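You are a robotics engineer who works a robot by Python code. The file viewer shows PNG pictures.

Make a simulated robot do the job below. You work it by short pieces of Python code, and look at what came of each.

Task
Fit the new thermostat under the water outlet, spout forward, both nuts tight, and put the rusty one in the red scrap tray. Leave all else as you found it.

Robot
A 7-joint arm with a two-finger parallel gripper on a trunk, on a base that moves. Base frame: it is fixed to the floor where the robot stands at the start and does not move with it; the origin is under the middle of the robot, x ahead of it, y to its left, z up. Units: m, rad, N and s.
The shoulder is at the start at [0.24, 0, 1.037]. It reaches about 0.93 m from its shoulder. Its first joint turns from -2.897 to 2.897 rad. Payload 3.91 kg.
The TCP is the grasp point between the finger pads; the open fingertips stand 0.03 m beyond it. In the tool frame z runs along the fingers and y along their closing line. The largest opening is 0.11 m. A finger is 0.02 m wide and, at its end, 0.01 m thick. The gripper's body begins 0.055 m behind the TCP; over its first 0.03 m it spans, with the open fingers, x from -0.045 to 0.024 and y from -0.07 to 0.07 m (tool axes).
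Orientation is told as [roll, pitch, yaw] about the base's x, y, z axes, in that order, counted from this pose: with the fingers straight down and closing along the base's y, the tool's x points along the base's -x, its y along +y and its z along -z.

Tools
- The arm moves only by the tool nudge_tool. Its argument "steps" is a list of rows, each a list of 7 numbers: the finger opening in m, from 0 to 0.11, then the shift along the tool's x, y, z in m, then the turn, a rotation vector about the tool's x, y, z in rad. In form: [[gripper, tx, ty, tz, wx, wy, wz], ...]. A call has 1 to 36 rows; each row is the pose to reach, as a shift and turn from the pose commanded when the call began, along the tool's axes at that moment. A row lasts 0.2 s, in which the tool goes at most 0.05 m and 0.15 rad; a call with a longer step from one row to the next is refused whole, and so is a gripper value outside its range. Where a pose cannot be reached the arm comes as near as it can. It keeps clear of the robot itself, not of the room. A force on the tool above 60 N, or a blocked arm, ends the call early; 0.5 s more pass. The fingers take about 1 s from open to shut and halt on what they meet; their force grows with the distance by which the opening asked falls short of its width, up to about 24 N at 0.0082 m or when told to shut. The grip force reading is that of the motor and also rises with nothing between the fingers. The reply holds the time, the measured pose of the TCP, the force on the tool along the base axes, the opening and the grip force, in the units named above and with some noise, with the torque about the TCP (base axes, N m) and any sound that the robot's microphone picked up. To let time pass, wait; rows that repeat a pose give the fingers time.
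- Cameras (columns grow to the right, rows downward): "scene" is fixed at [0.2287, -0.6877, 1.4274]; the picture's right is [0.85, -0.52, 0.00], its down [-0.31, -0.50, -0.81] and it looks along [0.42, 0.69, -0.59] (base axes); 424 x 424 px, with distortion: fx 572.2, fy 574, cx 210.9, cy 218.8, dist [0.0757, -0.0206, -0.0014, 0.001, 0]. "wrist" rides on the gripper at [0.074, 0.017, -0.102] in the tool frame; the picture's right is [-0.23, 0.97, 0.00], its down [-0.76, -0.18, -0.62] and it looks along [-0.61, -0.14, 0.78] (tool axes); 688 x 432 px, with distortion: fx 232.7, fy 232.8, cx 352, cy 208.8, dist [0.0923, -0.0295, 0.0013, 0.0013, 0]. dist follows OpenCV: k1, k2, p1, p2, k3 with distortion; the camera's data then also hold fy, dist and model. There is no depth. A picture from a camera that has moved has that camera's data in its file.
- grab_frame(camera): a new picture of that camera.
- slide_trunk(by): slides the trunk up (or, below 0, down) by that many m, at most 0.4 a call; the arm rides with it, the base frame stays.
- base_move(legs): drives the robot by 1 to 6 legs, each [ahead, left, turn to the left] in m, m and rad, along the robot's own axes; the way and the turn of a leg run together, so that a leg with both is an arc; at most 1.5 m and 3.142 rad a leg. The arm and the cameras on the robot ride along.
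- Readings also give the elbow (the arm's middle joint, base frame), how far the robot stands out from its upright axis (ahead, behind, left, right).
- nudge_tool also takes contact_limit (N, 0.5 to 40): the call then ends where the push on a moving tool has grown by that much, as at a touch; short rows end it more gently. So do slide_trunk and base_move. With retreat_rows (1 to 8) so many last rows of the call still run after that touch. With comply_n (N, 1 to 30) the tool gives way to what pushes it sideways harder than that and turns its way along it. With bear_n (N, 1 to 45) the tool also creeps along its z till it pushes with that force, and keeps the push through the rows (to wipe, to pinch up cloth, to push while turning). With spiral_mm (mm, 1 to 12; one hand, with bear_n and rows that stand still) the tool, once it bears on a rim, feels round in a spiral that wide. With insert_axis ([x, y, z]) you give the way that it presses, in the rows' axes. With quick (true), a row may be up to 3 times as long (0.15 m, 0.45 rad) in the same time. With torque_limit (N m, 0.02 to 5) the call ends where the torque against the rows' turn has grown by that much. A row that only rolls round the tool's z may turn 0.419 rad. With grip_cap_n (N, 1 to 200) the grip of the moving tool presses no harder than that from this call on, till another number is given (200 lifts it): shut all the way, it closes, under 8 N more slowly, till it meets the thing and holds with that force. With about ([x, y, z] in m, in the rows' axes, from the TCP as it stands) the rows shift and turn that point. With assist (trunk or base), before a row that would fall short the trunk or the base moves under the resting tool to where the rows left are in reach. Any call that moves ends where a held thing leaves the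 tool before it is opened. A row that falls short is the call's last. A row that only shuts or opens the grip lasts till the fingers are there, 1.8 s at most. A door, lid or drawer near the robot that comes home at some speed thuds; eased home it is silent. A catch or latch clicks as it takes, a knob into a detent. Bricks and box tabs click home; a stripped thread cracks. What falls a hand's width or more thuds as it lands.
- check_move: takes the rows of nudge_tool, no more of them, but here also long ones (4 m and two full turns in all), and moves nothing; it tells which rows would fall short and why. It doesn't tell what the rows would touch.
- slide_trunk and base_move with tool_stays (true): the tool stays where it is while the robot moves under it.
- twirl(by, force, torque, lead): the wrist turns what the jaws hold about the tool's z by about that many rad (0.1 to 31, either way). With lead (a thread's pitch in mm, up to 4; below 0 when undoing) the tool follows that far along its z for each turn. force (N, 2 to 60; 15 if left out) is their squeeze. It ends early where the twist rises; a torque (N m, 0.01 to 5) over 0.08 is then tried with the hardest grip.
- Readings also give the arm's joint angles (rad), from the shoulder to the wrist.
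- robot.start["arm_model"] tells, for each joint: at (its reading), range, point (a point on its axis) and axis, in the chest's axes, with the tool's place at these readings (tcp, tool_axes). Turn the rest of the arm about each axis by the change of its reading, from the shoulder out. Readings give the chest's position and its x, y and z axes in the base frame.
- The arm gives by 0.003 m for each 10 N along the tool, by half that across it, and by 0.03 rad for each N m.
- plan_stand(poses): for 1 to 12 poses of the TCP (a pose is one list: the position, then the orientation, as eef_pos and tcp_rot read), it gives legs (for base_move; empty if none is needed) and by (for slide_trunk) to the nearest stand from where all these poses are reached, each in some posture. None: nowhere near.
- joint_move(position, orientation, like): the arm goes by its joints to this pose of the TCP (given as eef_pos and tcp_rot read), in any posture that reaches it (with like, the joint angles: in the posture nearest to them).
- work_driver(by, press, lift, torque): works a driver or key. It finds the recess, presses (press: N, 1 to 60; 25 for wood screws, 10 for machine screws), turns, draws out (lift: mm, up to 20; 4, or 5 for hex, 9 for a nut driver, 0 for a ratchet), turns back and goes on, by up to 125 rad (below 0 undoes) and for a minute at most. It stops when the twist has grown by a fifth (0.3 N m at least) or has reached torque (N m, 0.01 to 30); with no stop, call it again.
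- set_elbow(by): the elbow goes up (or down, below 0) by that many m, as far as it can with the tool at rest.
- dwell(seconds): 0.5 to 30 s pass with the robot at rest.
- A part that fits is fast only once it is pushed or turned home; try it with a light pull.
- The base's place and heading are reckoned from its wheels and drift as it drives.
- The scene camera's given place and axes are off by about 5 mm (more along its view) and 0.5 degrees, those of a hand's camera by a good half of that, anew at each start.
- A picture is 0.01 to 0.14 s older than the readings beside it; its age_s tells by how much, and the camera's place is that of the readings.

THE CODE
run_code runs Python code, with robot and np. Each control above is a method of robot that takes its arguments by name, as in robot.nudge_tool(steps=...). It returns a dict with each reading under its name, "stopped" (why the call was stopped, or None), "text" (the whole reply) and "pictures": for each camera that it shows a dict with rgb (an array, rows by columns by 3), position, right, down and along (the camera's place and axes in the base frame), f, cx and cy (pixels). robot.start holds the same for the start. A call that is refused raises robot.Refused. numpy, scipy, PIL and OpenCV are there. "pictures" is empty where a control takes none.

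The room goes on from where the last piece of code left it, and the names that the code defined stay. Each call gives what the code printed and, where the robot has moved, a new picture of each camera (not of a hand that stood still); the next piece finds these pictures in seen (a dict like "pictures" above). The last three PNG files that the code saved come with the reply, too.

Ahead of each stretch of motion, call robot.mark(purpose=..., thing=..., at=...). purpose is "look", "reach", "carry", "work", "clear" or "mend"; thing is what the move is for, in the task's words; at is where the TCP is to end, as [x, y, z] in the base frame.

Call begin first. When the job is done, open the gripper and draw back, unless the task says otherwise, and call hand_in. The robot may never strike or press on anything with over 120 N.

Request:
begin()

```text
The code runs in /workdir/runs/start0.
time_s: 0.0
eef_pos: [0.3886, -0.2848, 1.1096]
tcp_rot: [0.0, 0.0, 0.001]
contact_force: [0.3, 0.4, 0.4]
torque: [-0.02, -0.06, 0.01]
width: 0.1098
grip_force: 0.1
joint angles: [-0.087, 1.932, 0.942, 2.086, 0.918, 1.88, 0.918]
elbow: [0.5725, -0.0003, 1.1834]
trunk travel left (down, up): [-0.552, 0.131]
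robot x, y, heading: [0.0025, -0.0027, 0.002]
stands out: [0.648, 0.34, 0.34, 0.354]
chest position: [0.1386, -0.0006, 1.0365]
chest axes: [[1.0, 0.0, 0.0], [0.0, 1.0, 0.0], [0.0, 0.0, 1.0]]
at 0 s; pictures: scene, wrist
```

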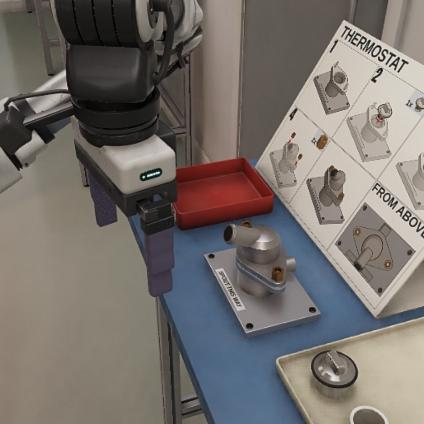

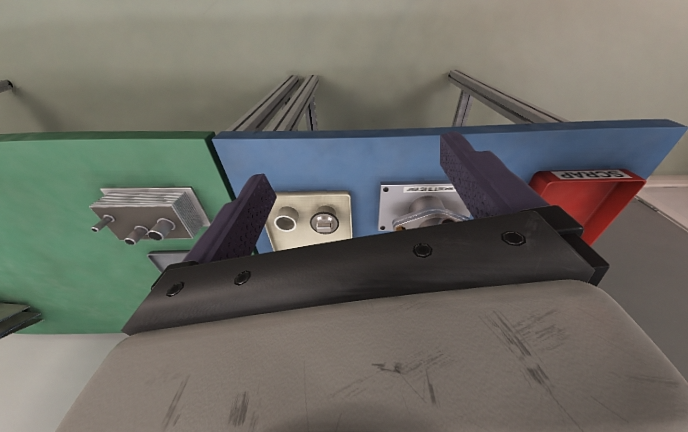

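```python
import cv2, json
from PIL import Image
s=robot.start
print(s.keys())
for k,v in s.items():
    if k!='pictures': print(k, v)
for c,p in s['pictures'].items():
    print(c,{k:v for k,v in p.items() if k!='rgb'})
def save(img,name,box=None,z=3):
    if box is not None:
        img=img[box[1]:box[3],box[0]:box[2]]
    Image.fromarray(cv2.resize(np.ascontiguousarray(img),None,fx=z,fy=z,interpolation=cv2.INTER_CUBIC)).save(name)
sc=s['pictures']['scene']['rgb']
save(sc,'a.png',None,3)
save(sc,'b.png',(250,10,424,320),5)
save(sc,'c.png',(190,200,424,424),5)
```

```text
dict_keys(['stopped', 'text', 'time_s', 'eef_pos', 'tcp_rot', 'contact_force', 'torque', 'width', 'grip_force', 'joint angles', 'elbow', 'trunk travel left (down, up)', 'robot x, y, heading', 'stands out', 'chest position', 'chest axes', 'pictures', 'arm_model'])
stopped None
text time_s: 0.0
eef_pos: [0.3886, -0.2848, 1.1096]
tcp_rot: [0.0, 0.0, 0.001]
contact_force: [0.3, 0.4, 0.4]
torque: [-0.02, -0.06, 0.01]
width: 0.1098
grip_force: 0.1
joint angles: [-0.087, 1.932, 0.942, 2.086, 0.918, 1.88, 0.918]
elbow: [0.5725, -0.0003, 1.1834]
trunk travel left (down, up): [-0.552, 0.131]
robot x, y, heading: [0.0025, -0.0027, 0.002]
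stands out: [0.648, 0.34, 0.34, 0.354]
chest position: [0.1386, -0.0006, 1.0365]
chest axes: [[1.0, 0.0, 0.0], [0.0, 1.0, 0.0], [0.0, 0.0, 1.0]]
time_s 0.0
eef_pos [0.3886, -0.2848, 1.1096]
tcp_rot [0.0, 0.0, 0.001]
contact_force [0.3, 0.4, 0.4]
torque [-0.02, -0.06, 0.01]
width 0.1098
grip_force 0.1
joint angles [-0.087, 1.932, 0.942, 2.086, 0.918, 1.88, 0.918]
elbow [0.5725, -0.0003, 1.1834]
trunk travel left (down, up) [-0.552, 0.131]
robot x, y, heading [0.0025, -0.0027, 0.002]
stands out [0.648, 0.34, 0.34, 0.354]
chest position [0.1386, -0.0006, 1.0365]
chest axes [[1.0, 0.0, 0.0], [0.0, 1.0, 0.0], [0.0, 0.0, 1.0]]
arm_model {'at': [-0.08762, 1.93243, 0.94195, 2.08584, 0.91752, 1.88007, 0.91874], 'range': [[-2.86234, 2.86234], [-1.15192, 2.16421], [-2.56563, 2.56563], [0.03491, 2.56563], [-2.86234, 2.86234], [-2.00713, 2.00713], [-3.00197, 3.00197]], 'point': [[0.1, 0.0, 0.1], [0.1, 0.0, 0.0], [0.2006, 0.0088, 0.0382], [0.4306, 0.0004, 0.1468], [0.3903, -0.0986, 0.2023], [0.2488, -0.284, 0.2769], [0.2488, -0.284, 0.2069]], 'axis': [[0.0, 0.0, -1.0], [0.0875, -0.9962, 0.0], [0.9317, 0.0818, 0.3538], [0.3365, -0.5609, -0.7564], [-0.5778, -0.7573, 0.3045], [0.795, -0.6065, 0.0001], [-0.0001, -0.0002, -1.0]], 'slides': [False, False, False, False, False, False, False], 'tcp': [0.2488, -0.2841, 0.0719], 'tool_axes': [[-1.0, -0.0003, 0.0001], [-0.0003, 1.0, -0.0002], [-0.0001, -0.0002, -1.0]]}
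scene {'position': array([ 0.2287, -0.6877,  1.4274]), 'right': array([ 0.853, -0.522,  0.   ]), 'down': array([-0.3063, -0.5005, -0.8097]), 'along': array([ 0.4226,  0.6907, -0.5868]), 'f': 572.2, 'cx': 210.9, 'cy': 218.8, 'fy': 574.0, 'dist': array([ 0.0757, -0.0206, -0.0014,  0.001 ,  0.    ]), 'model': 'radial', 'age_s': 0.07}
wrist {'position': array([ 0.3144, -0.2662,  1.2116]), 'right': array([ 2.266e-01,  9.740e-01, -2.000e-04]), 'down': array([ 0.762 , -0.1771,  0.623 ]), 'along': array([ 0.6067, -0.1413, -0.7823]), 'f': 232.7, 'cx': 352.0, 'cy': 208.8, 'fy': 232.8, 'dist': array([ 0.0923, -0.0295,  0.0013,  0.0013,  0.    ]), 'model': 'radial', 'age_s': 0.083}
at 0 s; pictures: a.png, b.png, c.png
```

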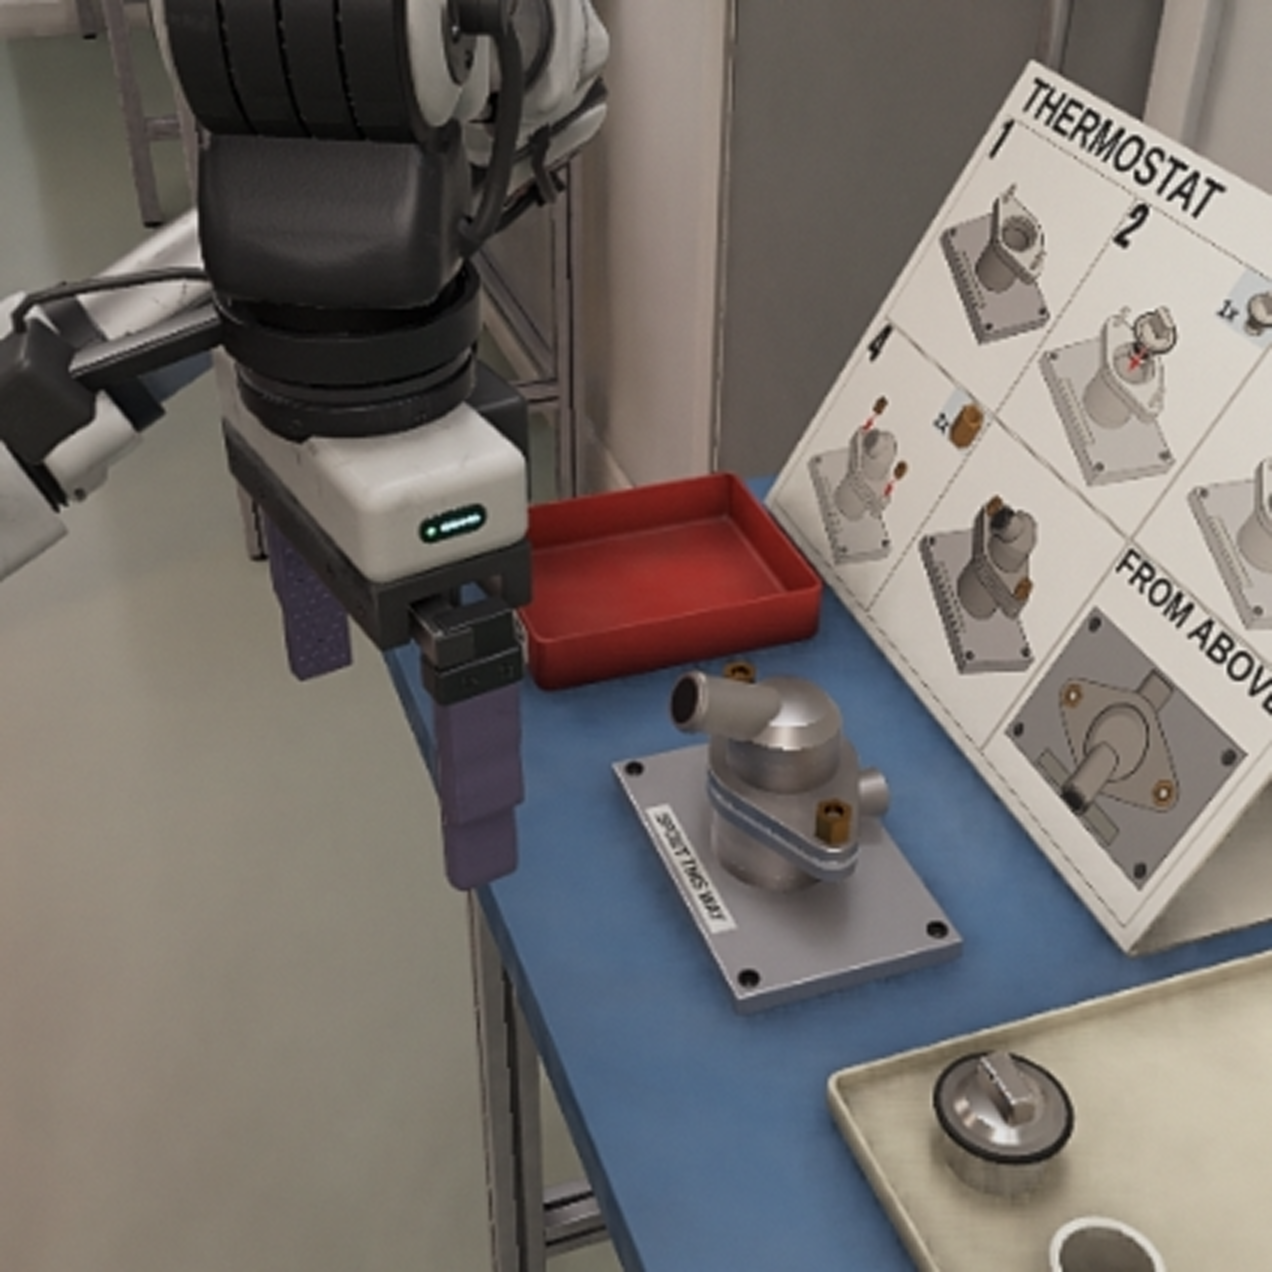

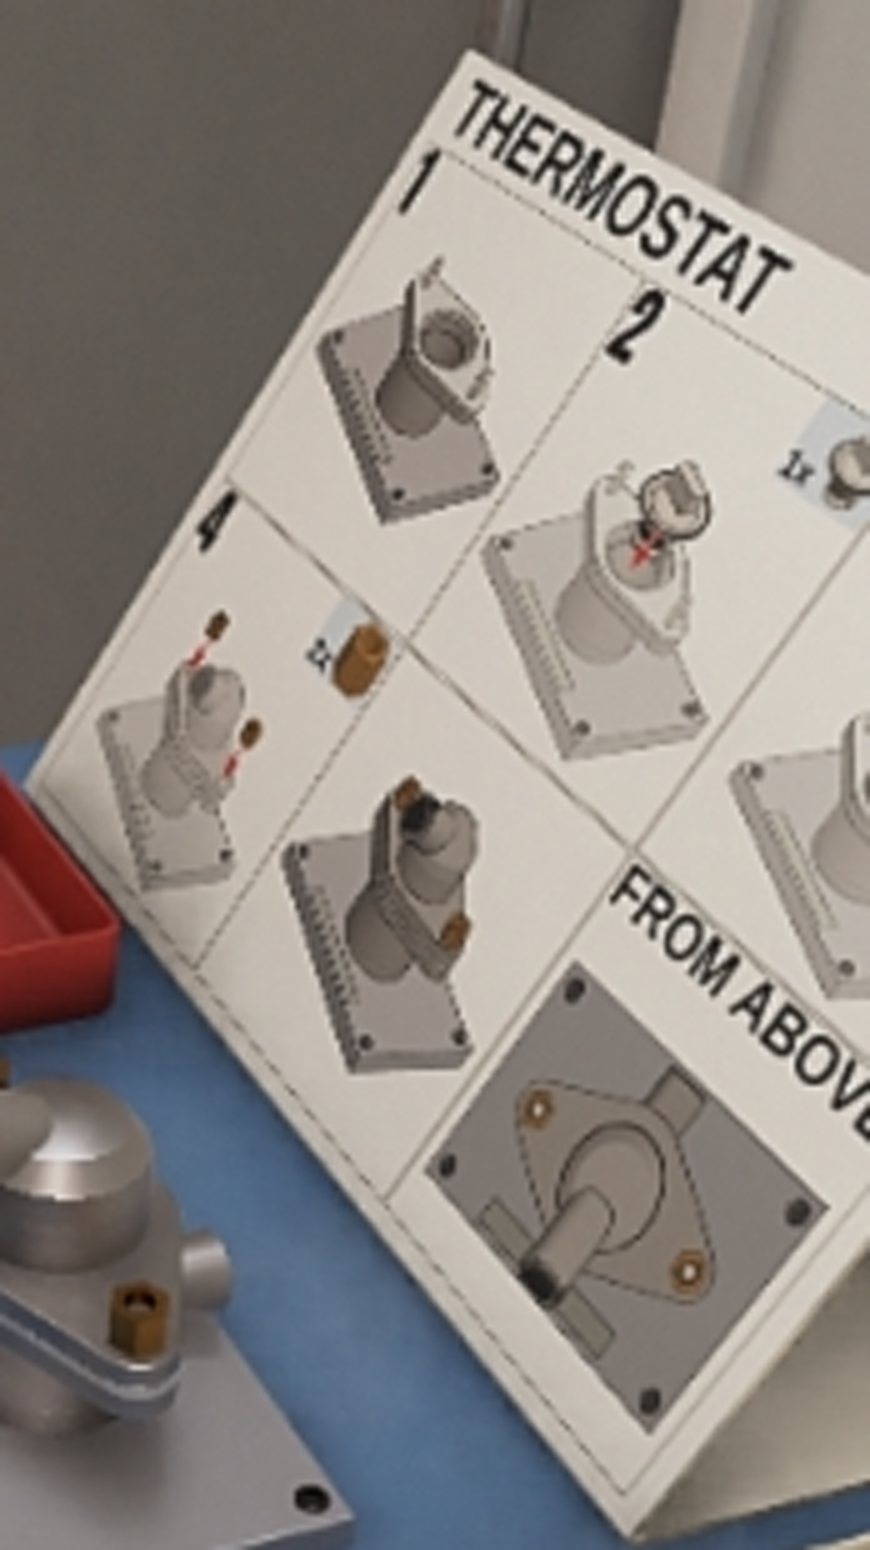

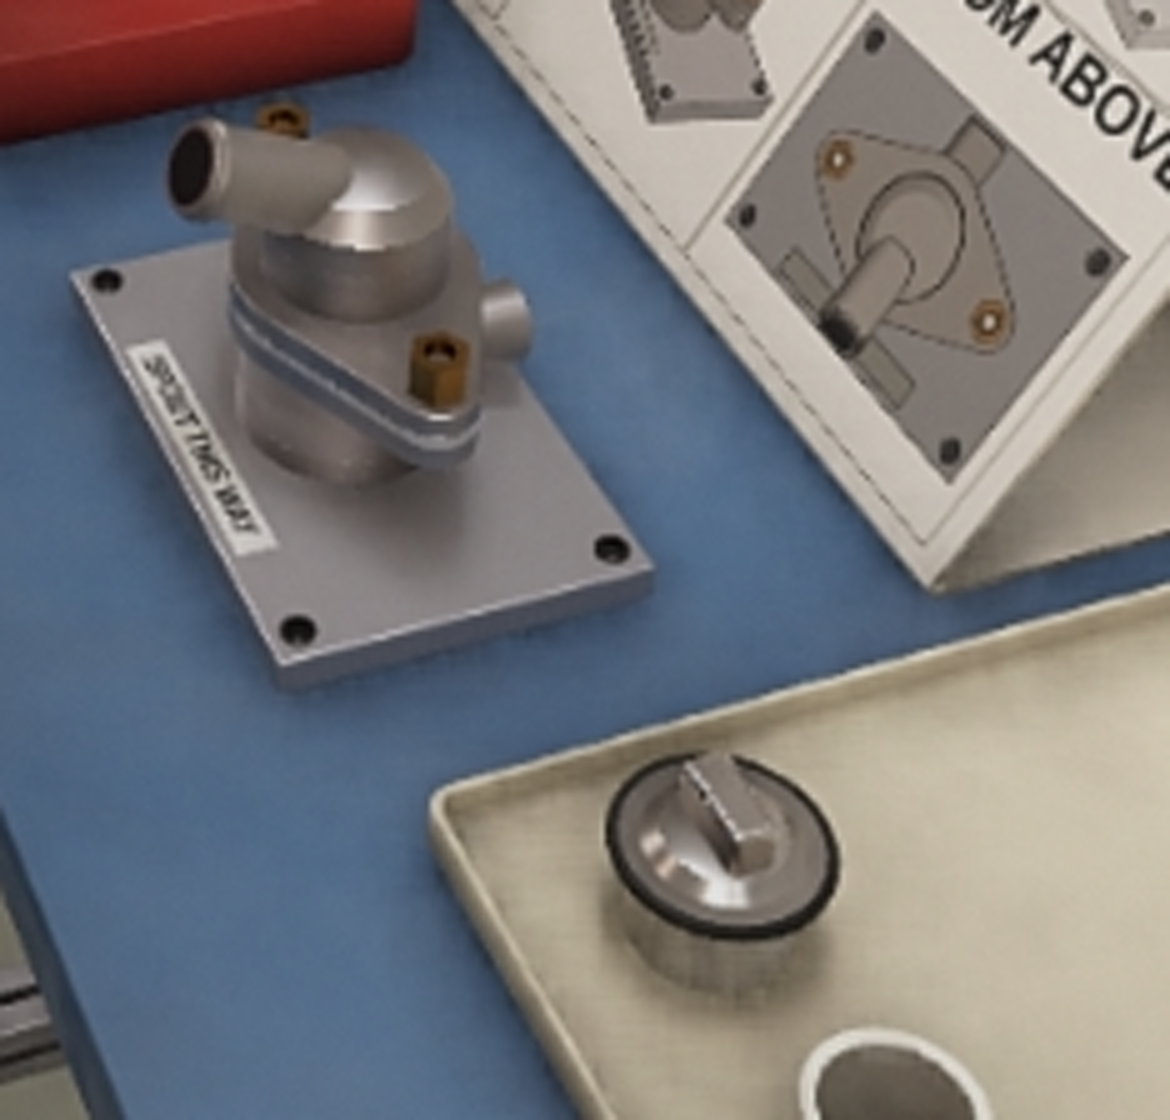

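```python
def grab(cam,n=6):
    ps=[robot.grab_frame(camera=cam) for i in range(n)]
    ps=[p['pictures'][cam] for p in ps]
    p=dict(ps[-1]); p['rgb']=np.clip(np.mean([q['rgb'].astype(float) for q in ps],0)+0.5,0,255).astype(np.uint8)
    for k in ['position','right','down','along']:
        p[k]=np.mean([q[k] for q in ps],0)
    return p
S0=grab('scene'); W0=grab('wrist')
save(W0['rgb'],'a.png',(240,150,500,270),5)
save(W0['rgb'],'b.png',None,2)
save(S0['rgb'],'c.png',(195,205,335,345),8)
print(robot.grab_frame(camera='scene')['text'])
```

```text
taken
at 0 s; pictures: a.png, b.png, c.png
```

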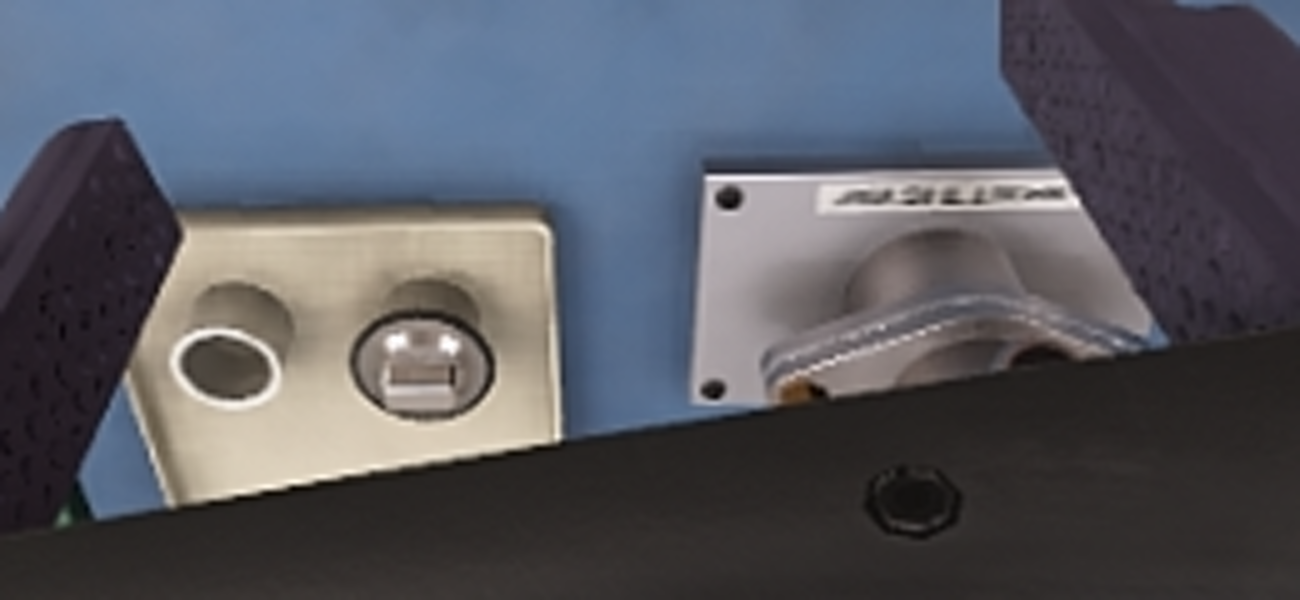

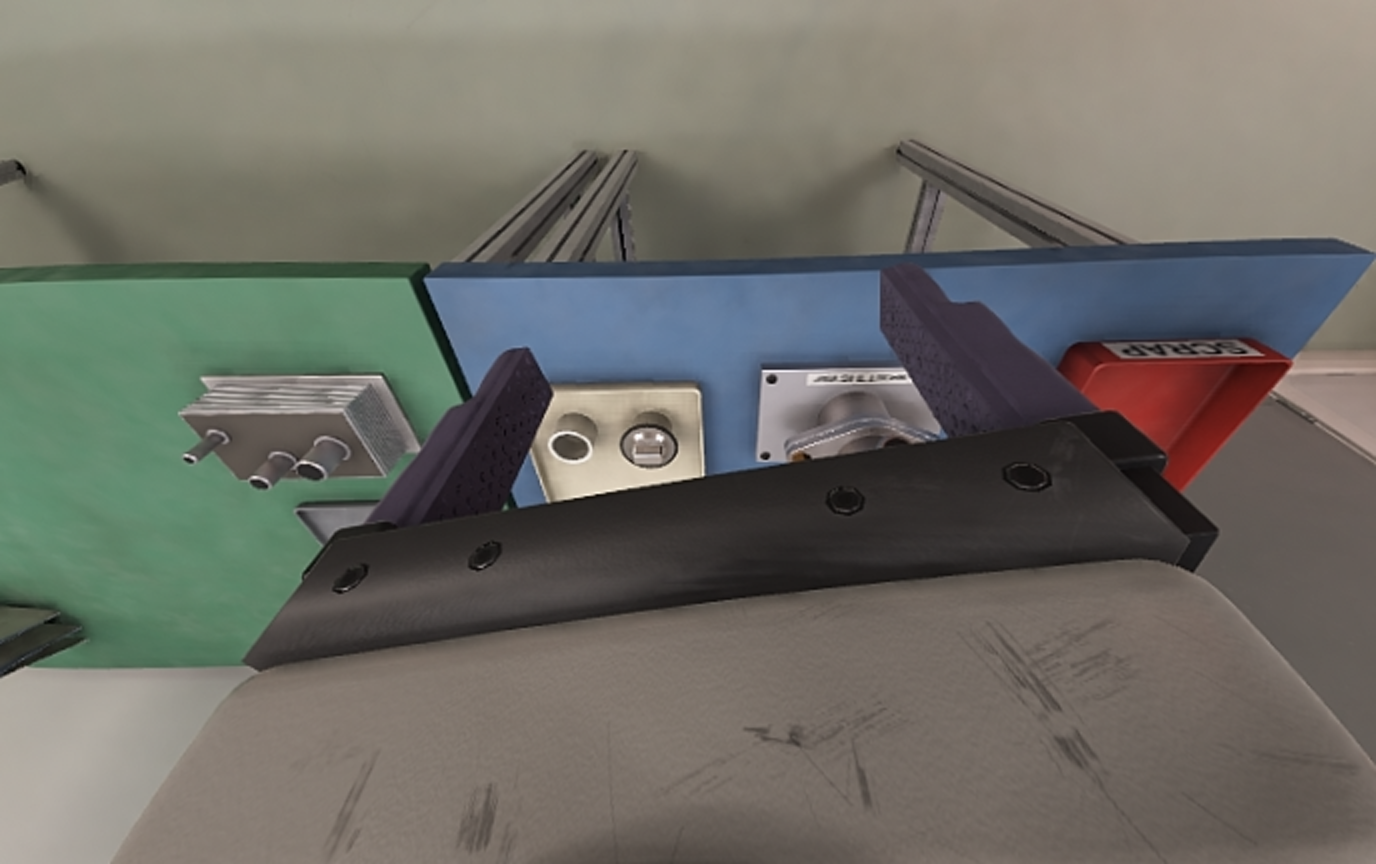

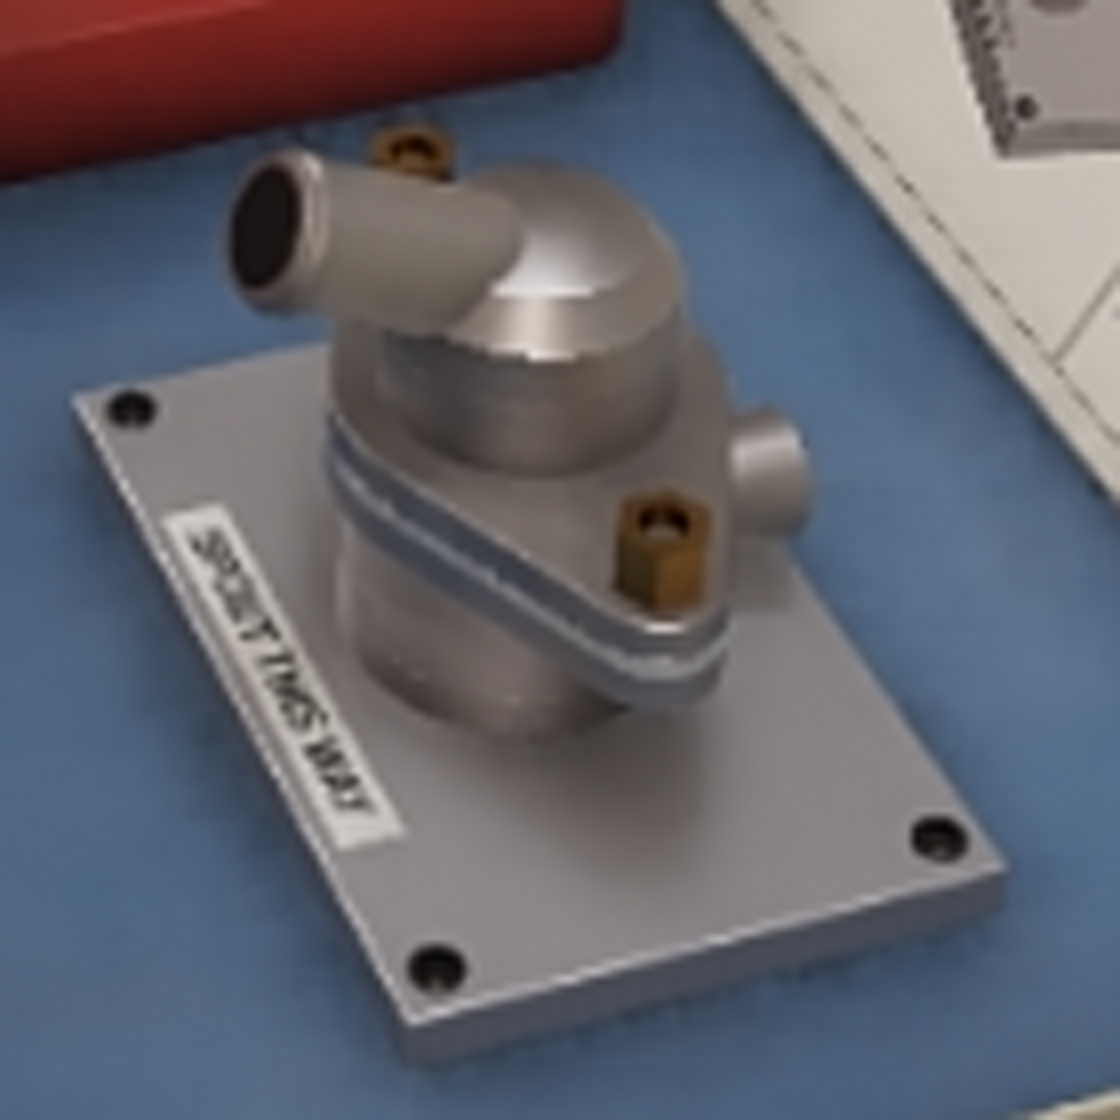

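```python
from scipy.spatial.transform import Rotation as Rot
from scipy.optimize import least_squares
np.set_printoptions(precision=4,suppress=True,linewidth=150)
def Kof(p): return np.array([[p['f'],0,p['cx']],[0,p.get('fy',p['f']),p['cy']],[0,0,1.]])
def Rof(p):
    M=np.array([p['right'],p['down'],p['along']]); u,_,vt=np.linalg.svd(M); return u@vt
def ray(p,uv):
    q=cv2.undistortPointsIter(np.array([[uv]],float),Kof(p),np.array(p['dist'],float),None,None,(3,100,1e-9))[0,0]
    d=Rof(p).T@np.array([q[0],q[1],1]); return np.array(p['position']),d/np.linalg.norm(d)
def proj(p,X):
    X=np.atleast_2d(np.array(X,float)); Y=(X-p['position'])@Rof(p).T
    return cv2.projectPoints(Y,np.zeros(3),np.zeros(3),Kof(p),np.array(p['dist'],float))[0][:,0]
def onz(p,uv,z):
    o,d=ray(p,uv); return o+d*(z-o[2])/d[2]
def tri(obs):
    A=np.zeros((3,3));b=np.zeros(3)
    for p,uv in obs:
        o,d=ray(p,uv); M=np.eye(3)-np.outer(d,d); A+=M;b+=M@o
    X=np.linalg.solve(A,b)
    return X,[np.round(proj(p,X)[0]-uv,2) for p,uv in obs]
def px(x,y,box,z): return (box[0]+x/z-0.5,box[1]+y/z-0.5)
bs=(195,205);bw=(240,150)
for n,a,b in [('bolt FR',px(437,968,bs,8),px(728,197,bw,5)),('bolt BR',px(938,838,bs,8),px(712,389,bw,5)),('corner',px(410,1022,bs,8),px(705,176,bw,5)),
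  ('traycorner',px(438,800,(190,200),5),px(549,226,bw,5)),('thermo',px(723,845,(190,200),5),px(423,365,bw,5))]:
    print(n,tri([(S0,a),(W0,b)]))
```

```text
bolt FR (array([ 0.5489, -0.2614,  0.8696]), [array([ 0.15, -0.19]), array([-0.05, -0.17])])
bolt BR (array([ 0.639 , -0.2805,  0.8693]), [array([ 0.15, -0.26]), array([-0.07, -0.19])])
corner (array([ 0.5392, -0.2679,  0.8684]), [array([ 0.19, -0.23]), array([-0.06, -0.22])])
traycorner (array([ 0.5468, -0.3255,  0.869 ]), [array([ 0.28, -0.35]), array([-0.09, -0.29])])
thermo (array([ 0.5852, -0.3828,  0.8876]), [array([ 0.17, -0.25]), array([-0.06, -0.18])])
at 0 s; pictures: none, as the robot has not moved
```

```python
zp=0.869
b1=onz(S0,px(437,968,bs,8),zp);b2=onz(S0,px(938,838,bs,8),zp);b3=onz(S0,px(131,408,bs,8),zp)
print(b1,b2,b3,np.linalg.norm(b2-b1),np.linalg.norm(b3-b1))
C=(b2+b3)/2; ex=(b2-b1)/np.linalg.norm(b2-b1); ey=(b3-b1)/np.linalg.norm(b3-b1)
print(C,ex,ey,np.degrees(np.arctan2(ex[1],ex[0])),np.degrees(np.arctan2(ey[1],ey[0])))
def onplane(p,uv,P0,n):
    o,d=ray(p,uv); return o+d*((P0-o)@n)/(d@n)
for n,uv in [('nutR top',(663,520)),('nutL top',(412,152)),('dome top',(545,225)),('nutR bot',(660,590))]:
    X=onplane(S0,px(*uv,bs,8),C,ex); print(n,X,(X-C)@ey)
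for n,uv in [('spout',(265,228)),('inlet',(790,470))]:
    X=onplane(S0,px(*uv,bs,8),C,ey); print(n,X,(X-C)@ex)
for n,uv in [('c top',(410,1022)),('c bot',(412,1066))]:
    X=onplane(S0,px(*uv,bs,8),onz(S0,px(410,1022,bs,8),zp),ey); print(n,X)
for n,uv in [('red bot',(545,688)),('red bot2',(817,632)),('board',(1132,952)),('board2',(768,505))]:
    print(n,onz(S0,px(*uv,(0,0),3),0.857))
for n,uv in [('red top',(540,642)),('red top2',(820,585)),('red top3',(730,474))]:
    print(n,onz(S0,px(*uv,(0,0),3),0.887))
print('ring',onz(W0,px(226,367,bw,5),0.885))
```

```text
[ 0.5489 -0.2611  0.869 ] [ 0.6387 -0.2806  0.869 ] [ 0.5811 -0.1117  0.869 ] 0.09189401818247203 0.1527970370261537
[ 0.6099 -0.1962  0.869 ] [ 0.9771 -0.2127  0.    ] [0.2107 0.9775 0.    ] -12.280799160210398 77.83602920421805
nutR top [ 0.5982 -0.2498  0.9356] -0.05493859981955685
nutL top [ 0.6213 -0.1437  0.9342] 0.05369862637948654
dome top [ 0.6091 -0.1997  0.9589] -0.0036326893505679234
nutR bot [ 0.598  -0.2509  0.9213] -0.056037899600719775
spout [ 0.5618 -0.1858  0.968 ] -0.04924595988924781
inlet [ 0.6626 -0.2075  0.887 ] 0.05392020899988705
c top [ 0.5384 -0.2685  0.869 ]
c bot [ 0.5391 -0.2687  0.8584]
red bot [ 0.5827 -0.0147  0.857 ]
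red bot2 [ 0.7428 -0.0498  0.857 ]
board [ 0.7139 -0.3287  0.857 ]
board2 [0.8004 0.0814 0.857 ]
red top [ 0.5819 -0.0124  0.887 ]
red top2 [ 0.7448 -0.0467  0.887 ]
red top3 [0.7716 0.0843 0.887 ]
ring [ 0.572  -0.4555  0.885 ]
at 0 s; pictures: none, as the robot has not moved
```

```python
R0=np.diag([-1.,1,-1])
def Rrpy(rpy): return Rot.from_euler('xyz',rpy).as_matrix()@R0
def Ryaw(y): return Rrpy([0,0,y])
g=[robot.grab_frame(camera='wrist') for i in range(5)]
print(g[0].keys())
for q in g: print(q['pictures']['wrist']['position'],q['pictures']['wrist']['along'])
P=np.array(s['eef_pos']);Rm=Rrpy(s['tcp_rot'])
print('cam in tool',Rm.T@(W0['position']-P), Rof(W0)@Rm)
def draw(p,pts,name,box=None,z=3,lines=[]):
    img=p['rgb']
    if box is None: box=(0,0,img.shape[1],img.shape[0])
    im=cv2.resize(np.ascontiguousarray(img[box[1]:box[3],box[0]:box[2]]),None,fx=z,fy=z,interpolation=cv2.INTER_CUBIC)
    f=lambda X:(proj(p,X)+0.5-np.array(box[:2]))*z
    if len(pts):
        for u in f(pts): cv2.circle(im,(int(round(u[0])),int(round(u[1]))),2,(0,255,0),-1)
    for L in lines:
        cv2.polylines(im,[np.round(f(L)*16).astype(np.int32)],False,(0,255,0),1,cv2.LINE_AA,4)
    Image.fromarray(im).save(name)
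pts=[P+Rm@np.array([x,y,z]) for x in(-.01,.01) for y in(-.065,-.055,.055,.065) for z in (0.03,0.0,-0.03)]
draw(S0,pts+[W0['position']],'a.png',(0,80,220,320),5)
draw(W0,pts,'b.png',(160,100,600,300),3)
```

```text
dict_keys(['stopped', 'text', 'taken', 'pictures'])
[ 0.3144 -0.2662  1.2116] [ 0.6067 -0.1413 -0.7823]
[ 0.3144 -0.2662  1.2116] [ 0.6067 -0.1413 -0.7823]
[ 0.3144 -0.2662  1.2116] [ 0.6067 -0.1413 -0.7823]
[ 0.3144 -0.2662  1.2116] [ 0.6067 -0.1413 -0.7823]
[ 0.3144 -0.2662  1.2116] [ 0.6067 -0.1413 -0.7823]
cam in tool [ 0.0742  0.0187 -0.102 ] [[-0.2275  0.9738  0.0002]
 [-0.7618 -0.1779 -0.6229]
 [-0.6066 -0.1419  0.7823]]
at 0 s; pictures: a.png, b.png
```

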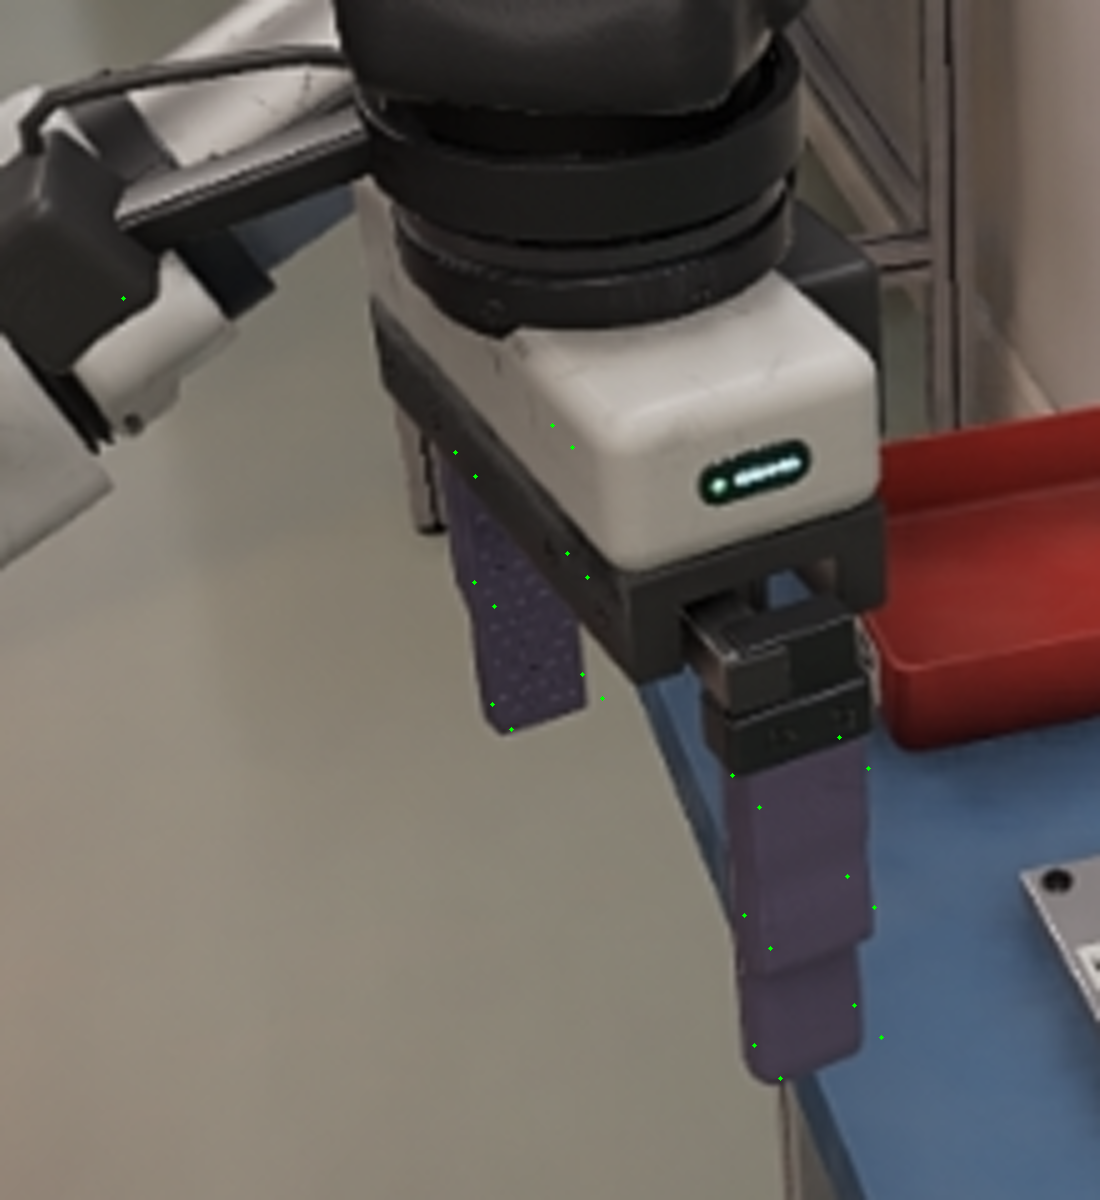

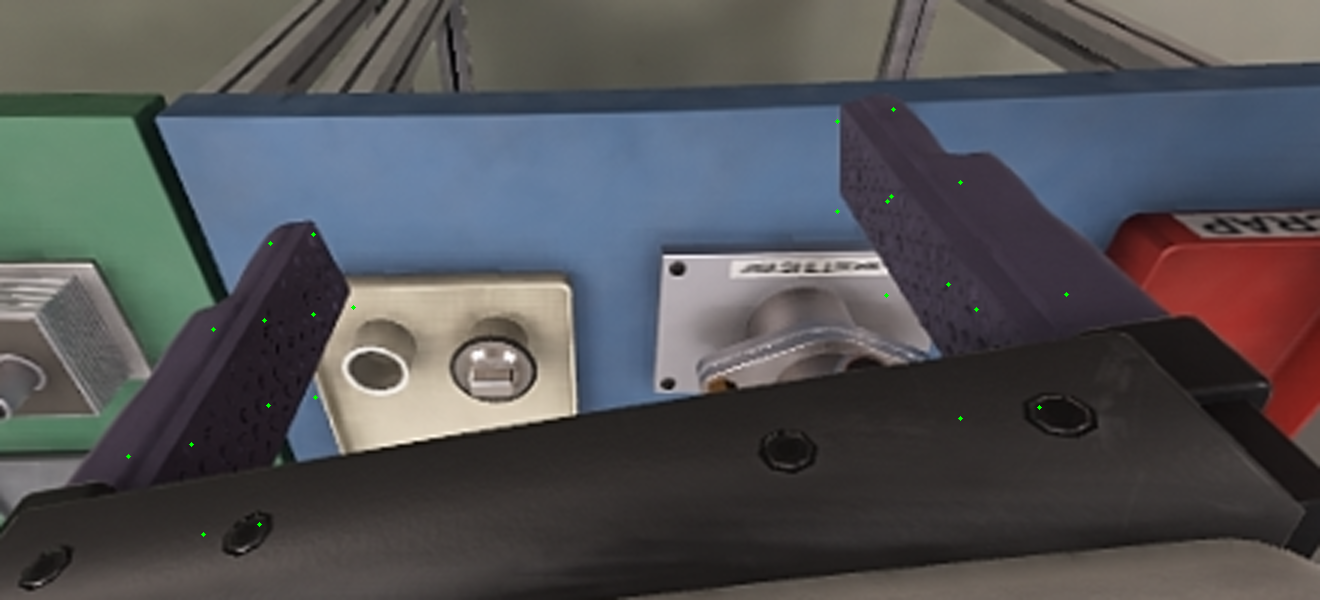

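```python
from scipy.spatial.transform import Slerp
from scipy.interpolate import PchipInterpolator
camT=np.array([0.074,0.017,-0.102]); camR=Rof(W0)@Rrpy([0,0,0])   # nominal (rows: cam axes in tool)
last=s
def show(r):
    global last
    last=r
    print(r['text'])
def pose_from(p):
    Rt=Rof(p).T@camR
    return p['position']-Rt@camT,Rt
def cur():
    return pose_from(robot.grab_frame(camera='wrist')['pictures']['wrist'])
def yaw_of(Rt): return Rot.from_matrix(Rt@R0).as_euler('xyz')
def rows_path(wps,g0,v=0.035,w=0.11,start=None,nmin=2):
    # wps: list of (pos,R,grip); smooth path through them, eased at both ends
    P0,Rs=cur() if start is None else start
    Ps=[P0]+[np.array(q[0],float) for q in wps]; Rr=[Rs]+[q[1] for q in wps]; G=[g0]+[q[2] for q in wps]
    rv=[np.zeros(3)]+[Rot.from_matrix(Rs.T@R).as_rotvec() for R in Rr[1:]]
    t=[0]
    for i in range(1,len(Ps)):
        t.append(t[-1]+max(np.linalg.norm(Ps[i]-Ps[i-1])/v,np.linalg.norm(rv[i]-rv[i-1])/w,0.3))
    f=PchipInterpolator(t,np.c_[G,Ps,rv]) if len(t)>2 else (lambda x: np.c_[G,Ps,rv][0]+np.outer(np.asarray(x)/t[1],np.c_[G,Ps,rv][1]-np.c_[G,Ps,rv][0]))
    n=max(nmin,int(np.ceil(t[-1]*1.25))+1)
    while True:
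        u=np.arange(0,n+1)/n; e=0.4*u+0.6*(3*u**2-2*u**3)
        Q=f(e*t[-1])
        if np.linalg.norm(np.diff(Q[:,1:4],axis=0),axis=1).max()<0.048 and np.linalg.norm(np.diff(Q[:,4:],axis=0),axis=1).max()<0.145: break
        n+=1
    Q=Q[1:]
    return [[float(np.clip(q[0],0,0.11))]+list(map(float,Rs.T@(q[1:4]-P0)))+list(map(float,q[4:])) for q in Q]
def go(wps,g0,v=0.035,w=0.11,hold=0,nmin=2,**kw):
    rows=rows_path(wps,g0,v,w,nmin=nmin); rows+= [rows[-1]]*hold
    r=robot.nudge_tool(steps=rows,**kw); show(r)
    P,Rt=cur(); print('cam-pose',P,yaw_of(Rt),'rows',len(rows))
    return r
H=np.radians(-12.2)
print(cur())
tgt=[0.565,-0.255,1.06]
print(robot.check_move(steps=rows_path([(tgt,Ryaw(H),0.08),([0.598,-0.25,0.955],Ryaw(H),0.03)],0.11))['text'])
robot.mark(purpose='reach',thing='right nut',at=[0.598,-0.250,0.955])
go([(tgt,Ryaw(H),0.08)],0.11)
W1=grab('wrist');S1=grab('scene')
save(W1['rgb'],'a.png',(150,0,600,290),3)
```

```text
(array([ 0.3884, -0.2832,  1.1096]), array([[-1., -0., -0.],
       [ 0.,  1.,  0.],
       [-0., -0., -1.]]))
every row is in reach
time_s: 2.4
eef_pos: [0.567, -0.2562, 1.0601]
tcp_rot: [-0.002, 0.002, -0.213]
contact_force: [-0.4, 0.7, 0.4]
torque: [0.0, 0.0, 0.0]
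width: 0.0789
grip_force: 0.1
joint angles: [-0.363, 1.869, 1.159, 1.915, 1.138, 1.834, 1.682]
elbow: [0.5697, 0.0915, 1.1538]
joints allow a turn about the tool's z of: [1.396, -4.712]
trunk travel left (down, up): [-0.552, 0.131]
robot x, y, heading: [0.0025, -0.0027, 0.002]
stands out: [0.648, 0.34, 0.34, 0.34]
chest position: [0.1386, -0.0006, 1.0363]
chest axes: [[1.0, 0.0, -0.0001], [0.0, 1.0, 0.0], [0.0001, 0.0, 1.0]]
cam-pose [ 0.5664 -0.2559  1.061 ] [-0.0007 -0.0005 -0.2134] rows 8
at 2 s; pictures: scene, wrist, a.png
```

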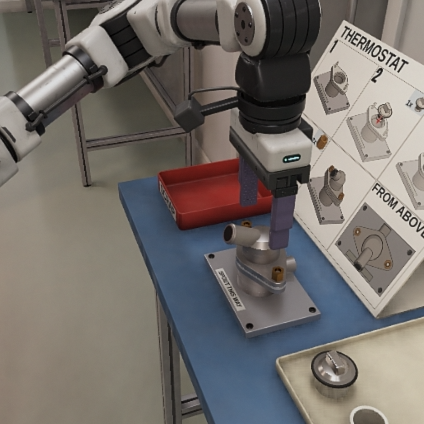

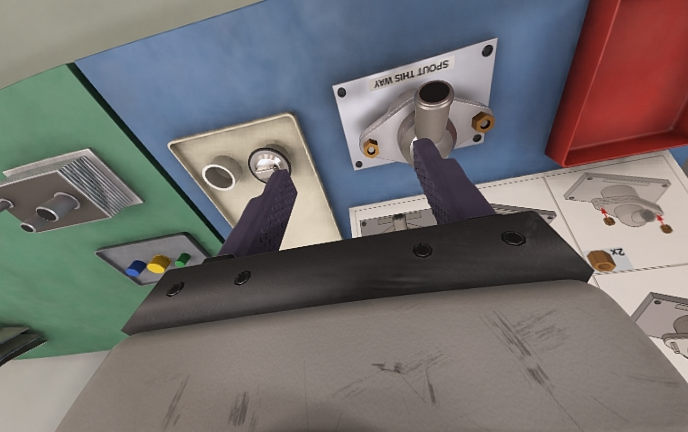

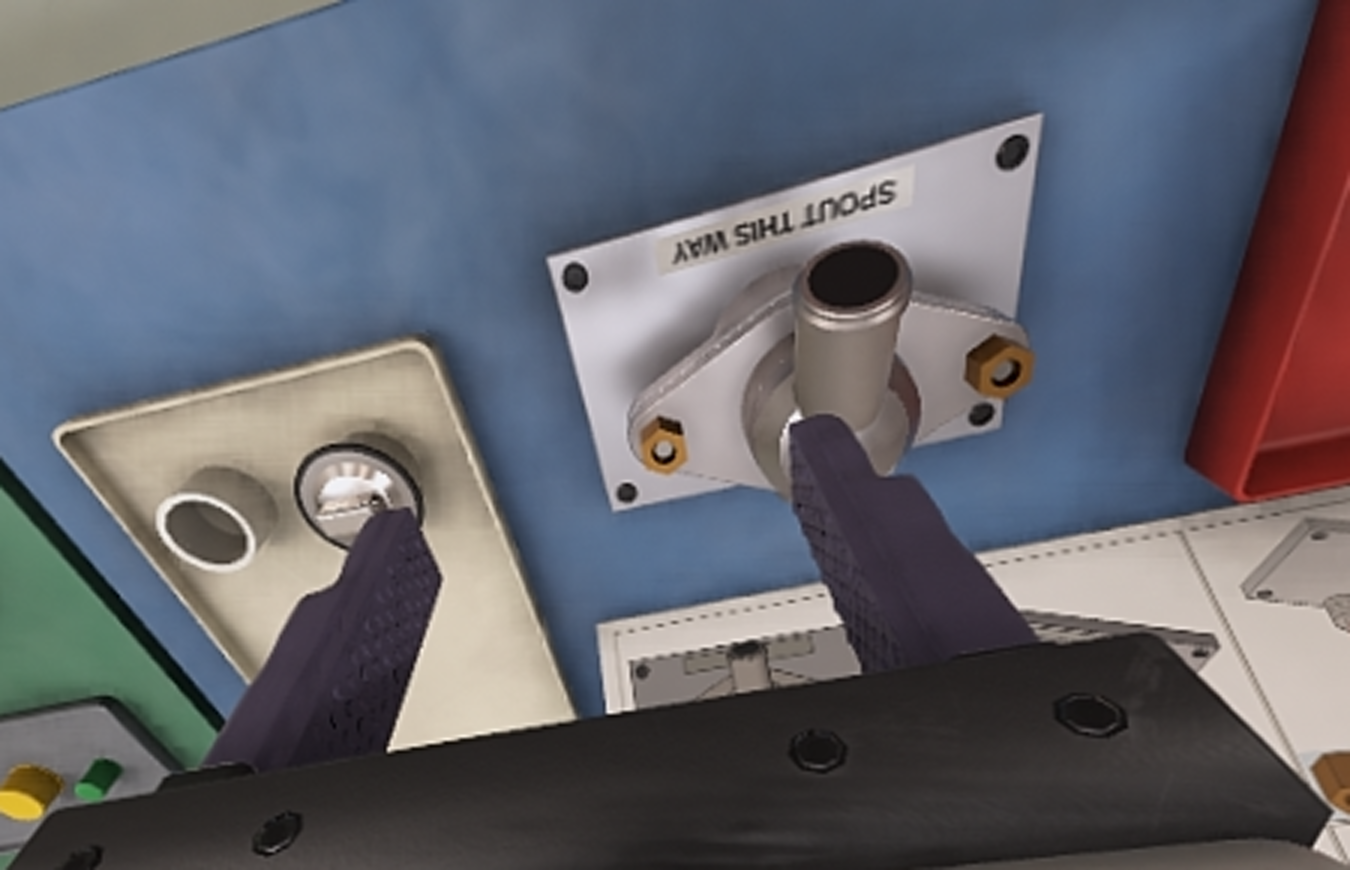

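```python
def blob(p,uv,r=8):
    img=p['rgb'].astype(float).mean(2); u,v=int(round(uv[0])),int(round(uv[1]))
    z=8
    a=cv2.resize(img[v-r:v+r+1,u-r:u+r+1],None,fx=z,fy=z,interpolation=cv2.INTER_CUBIC)
    lo=np.percentile(a,4); hi=np.percentile(a,60)
    m=(a<(lo+hi)/2).astype(np.uint8)
    n,lab,st,cen=cv2.connectedComponentsWithStats(m)
    k=1+np.argmin([np.linalg.norm(cen[i]-a.shape[0]/2) + (1e3 if st[i,4]<200 else 0) for i in range(1,n)])
    cnt=max(cv2.findContours((lab==k).astype(np.uint8),cv2.RETR_EXTERNAL,cv2.CHAIN_APPROX_NONE)[0],key=len)
    (x,y),(A,B),ang=cv2.fitEllipse(cnt)
    return np.array([u-r+(x+.5)/z-.5,v-r+(y+.5)/z-.5]),A/z,B/z
b=(150,0)
for n,p,uv in [('FR',W1,px(575,277,b,3)),('BR',W1,px(626,492,b,3)),('FL',W1,px(1012,152,b,3)),('BL',W1,px(981,413,b,3)),('FR',W0,px(728,197,bw,5)),('BR',W0,px(712,389,bw,5)),
   ('FR',S0,px(437,968,bs,8)),('BR',S0,px(938,838,bs,8)),('FL',S0,px(131,408,bs,8))]:
    print(n,np.array(uv),blob(p,uv))
save(W1['rgb'],'a.png',(350,125,395,170),20)
save(W1['rgb'],'b.png',(460,100,505,145),20)
save(W1['rgb'],'c.png',(230,120,480,260),5)
```

```text
FR [341.1667  91.8333] (array([341.2879,  92.0466]), 8.444931030273438, 9.760734558105469)
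BR [358.1667 163.5   ] (array([358.501 , 163.8504]), 6.508179187774658, 6.74717903137207)
FL [486.8333  50.1667] (array([487.0743,  50.3209]), 8.867379188537598, 13.43697452545166)
BL [476.5    137.1667] (array([476.7189, 137.6666]), 6.60741662979126, 9.002734184265137)
FR [385.1 188.9] (array([385.3976, 189.1855]), 4.603018283843994, 5.30841588973999)
BR [381.9 227.3] (array([382.2595, 227.5644]), 3.5750200748443604, 4.6877593994140625)
FR [249.125 325.5  ] (array([249.1203, 325.5968]), 5.648337364196777, 7.265596866607666)
BR [311.75 309.25] (array([311.9276, 309.384 ]), 5.383813381195068, 7.145241737365723)
FL [210.875 255.5  ] (array([210.9563, 255.706 ]), 4.529497146606445, 6.178415775299072)
at 2 s; pictures: a.png, b.png, c.png
```

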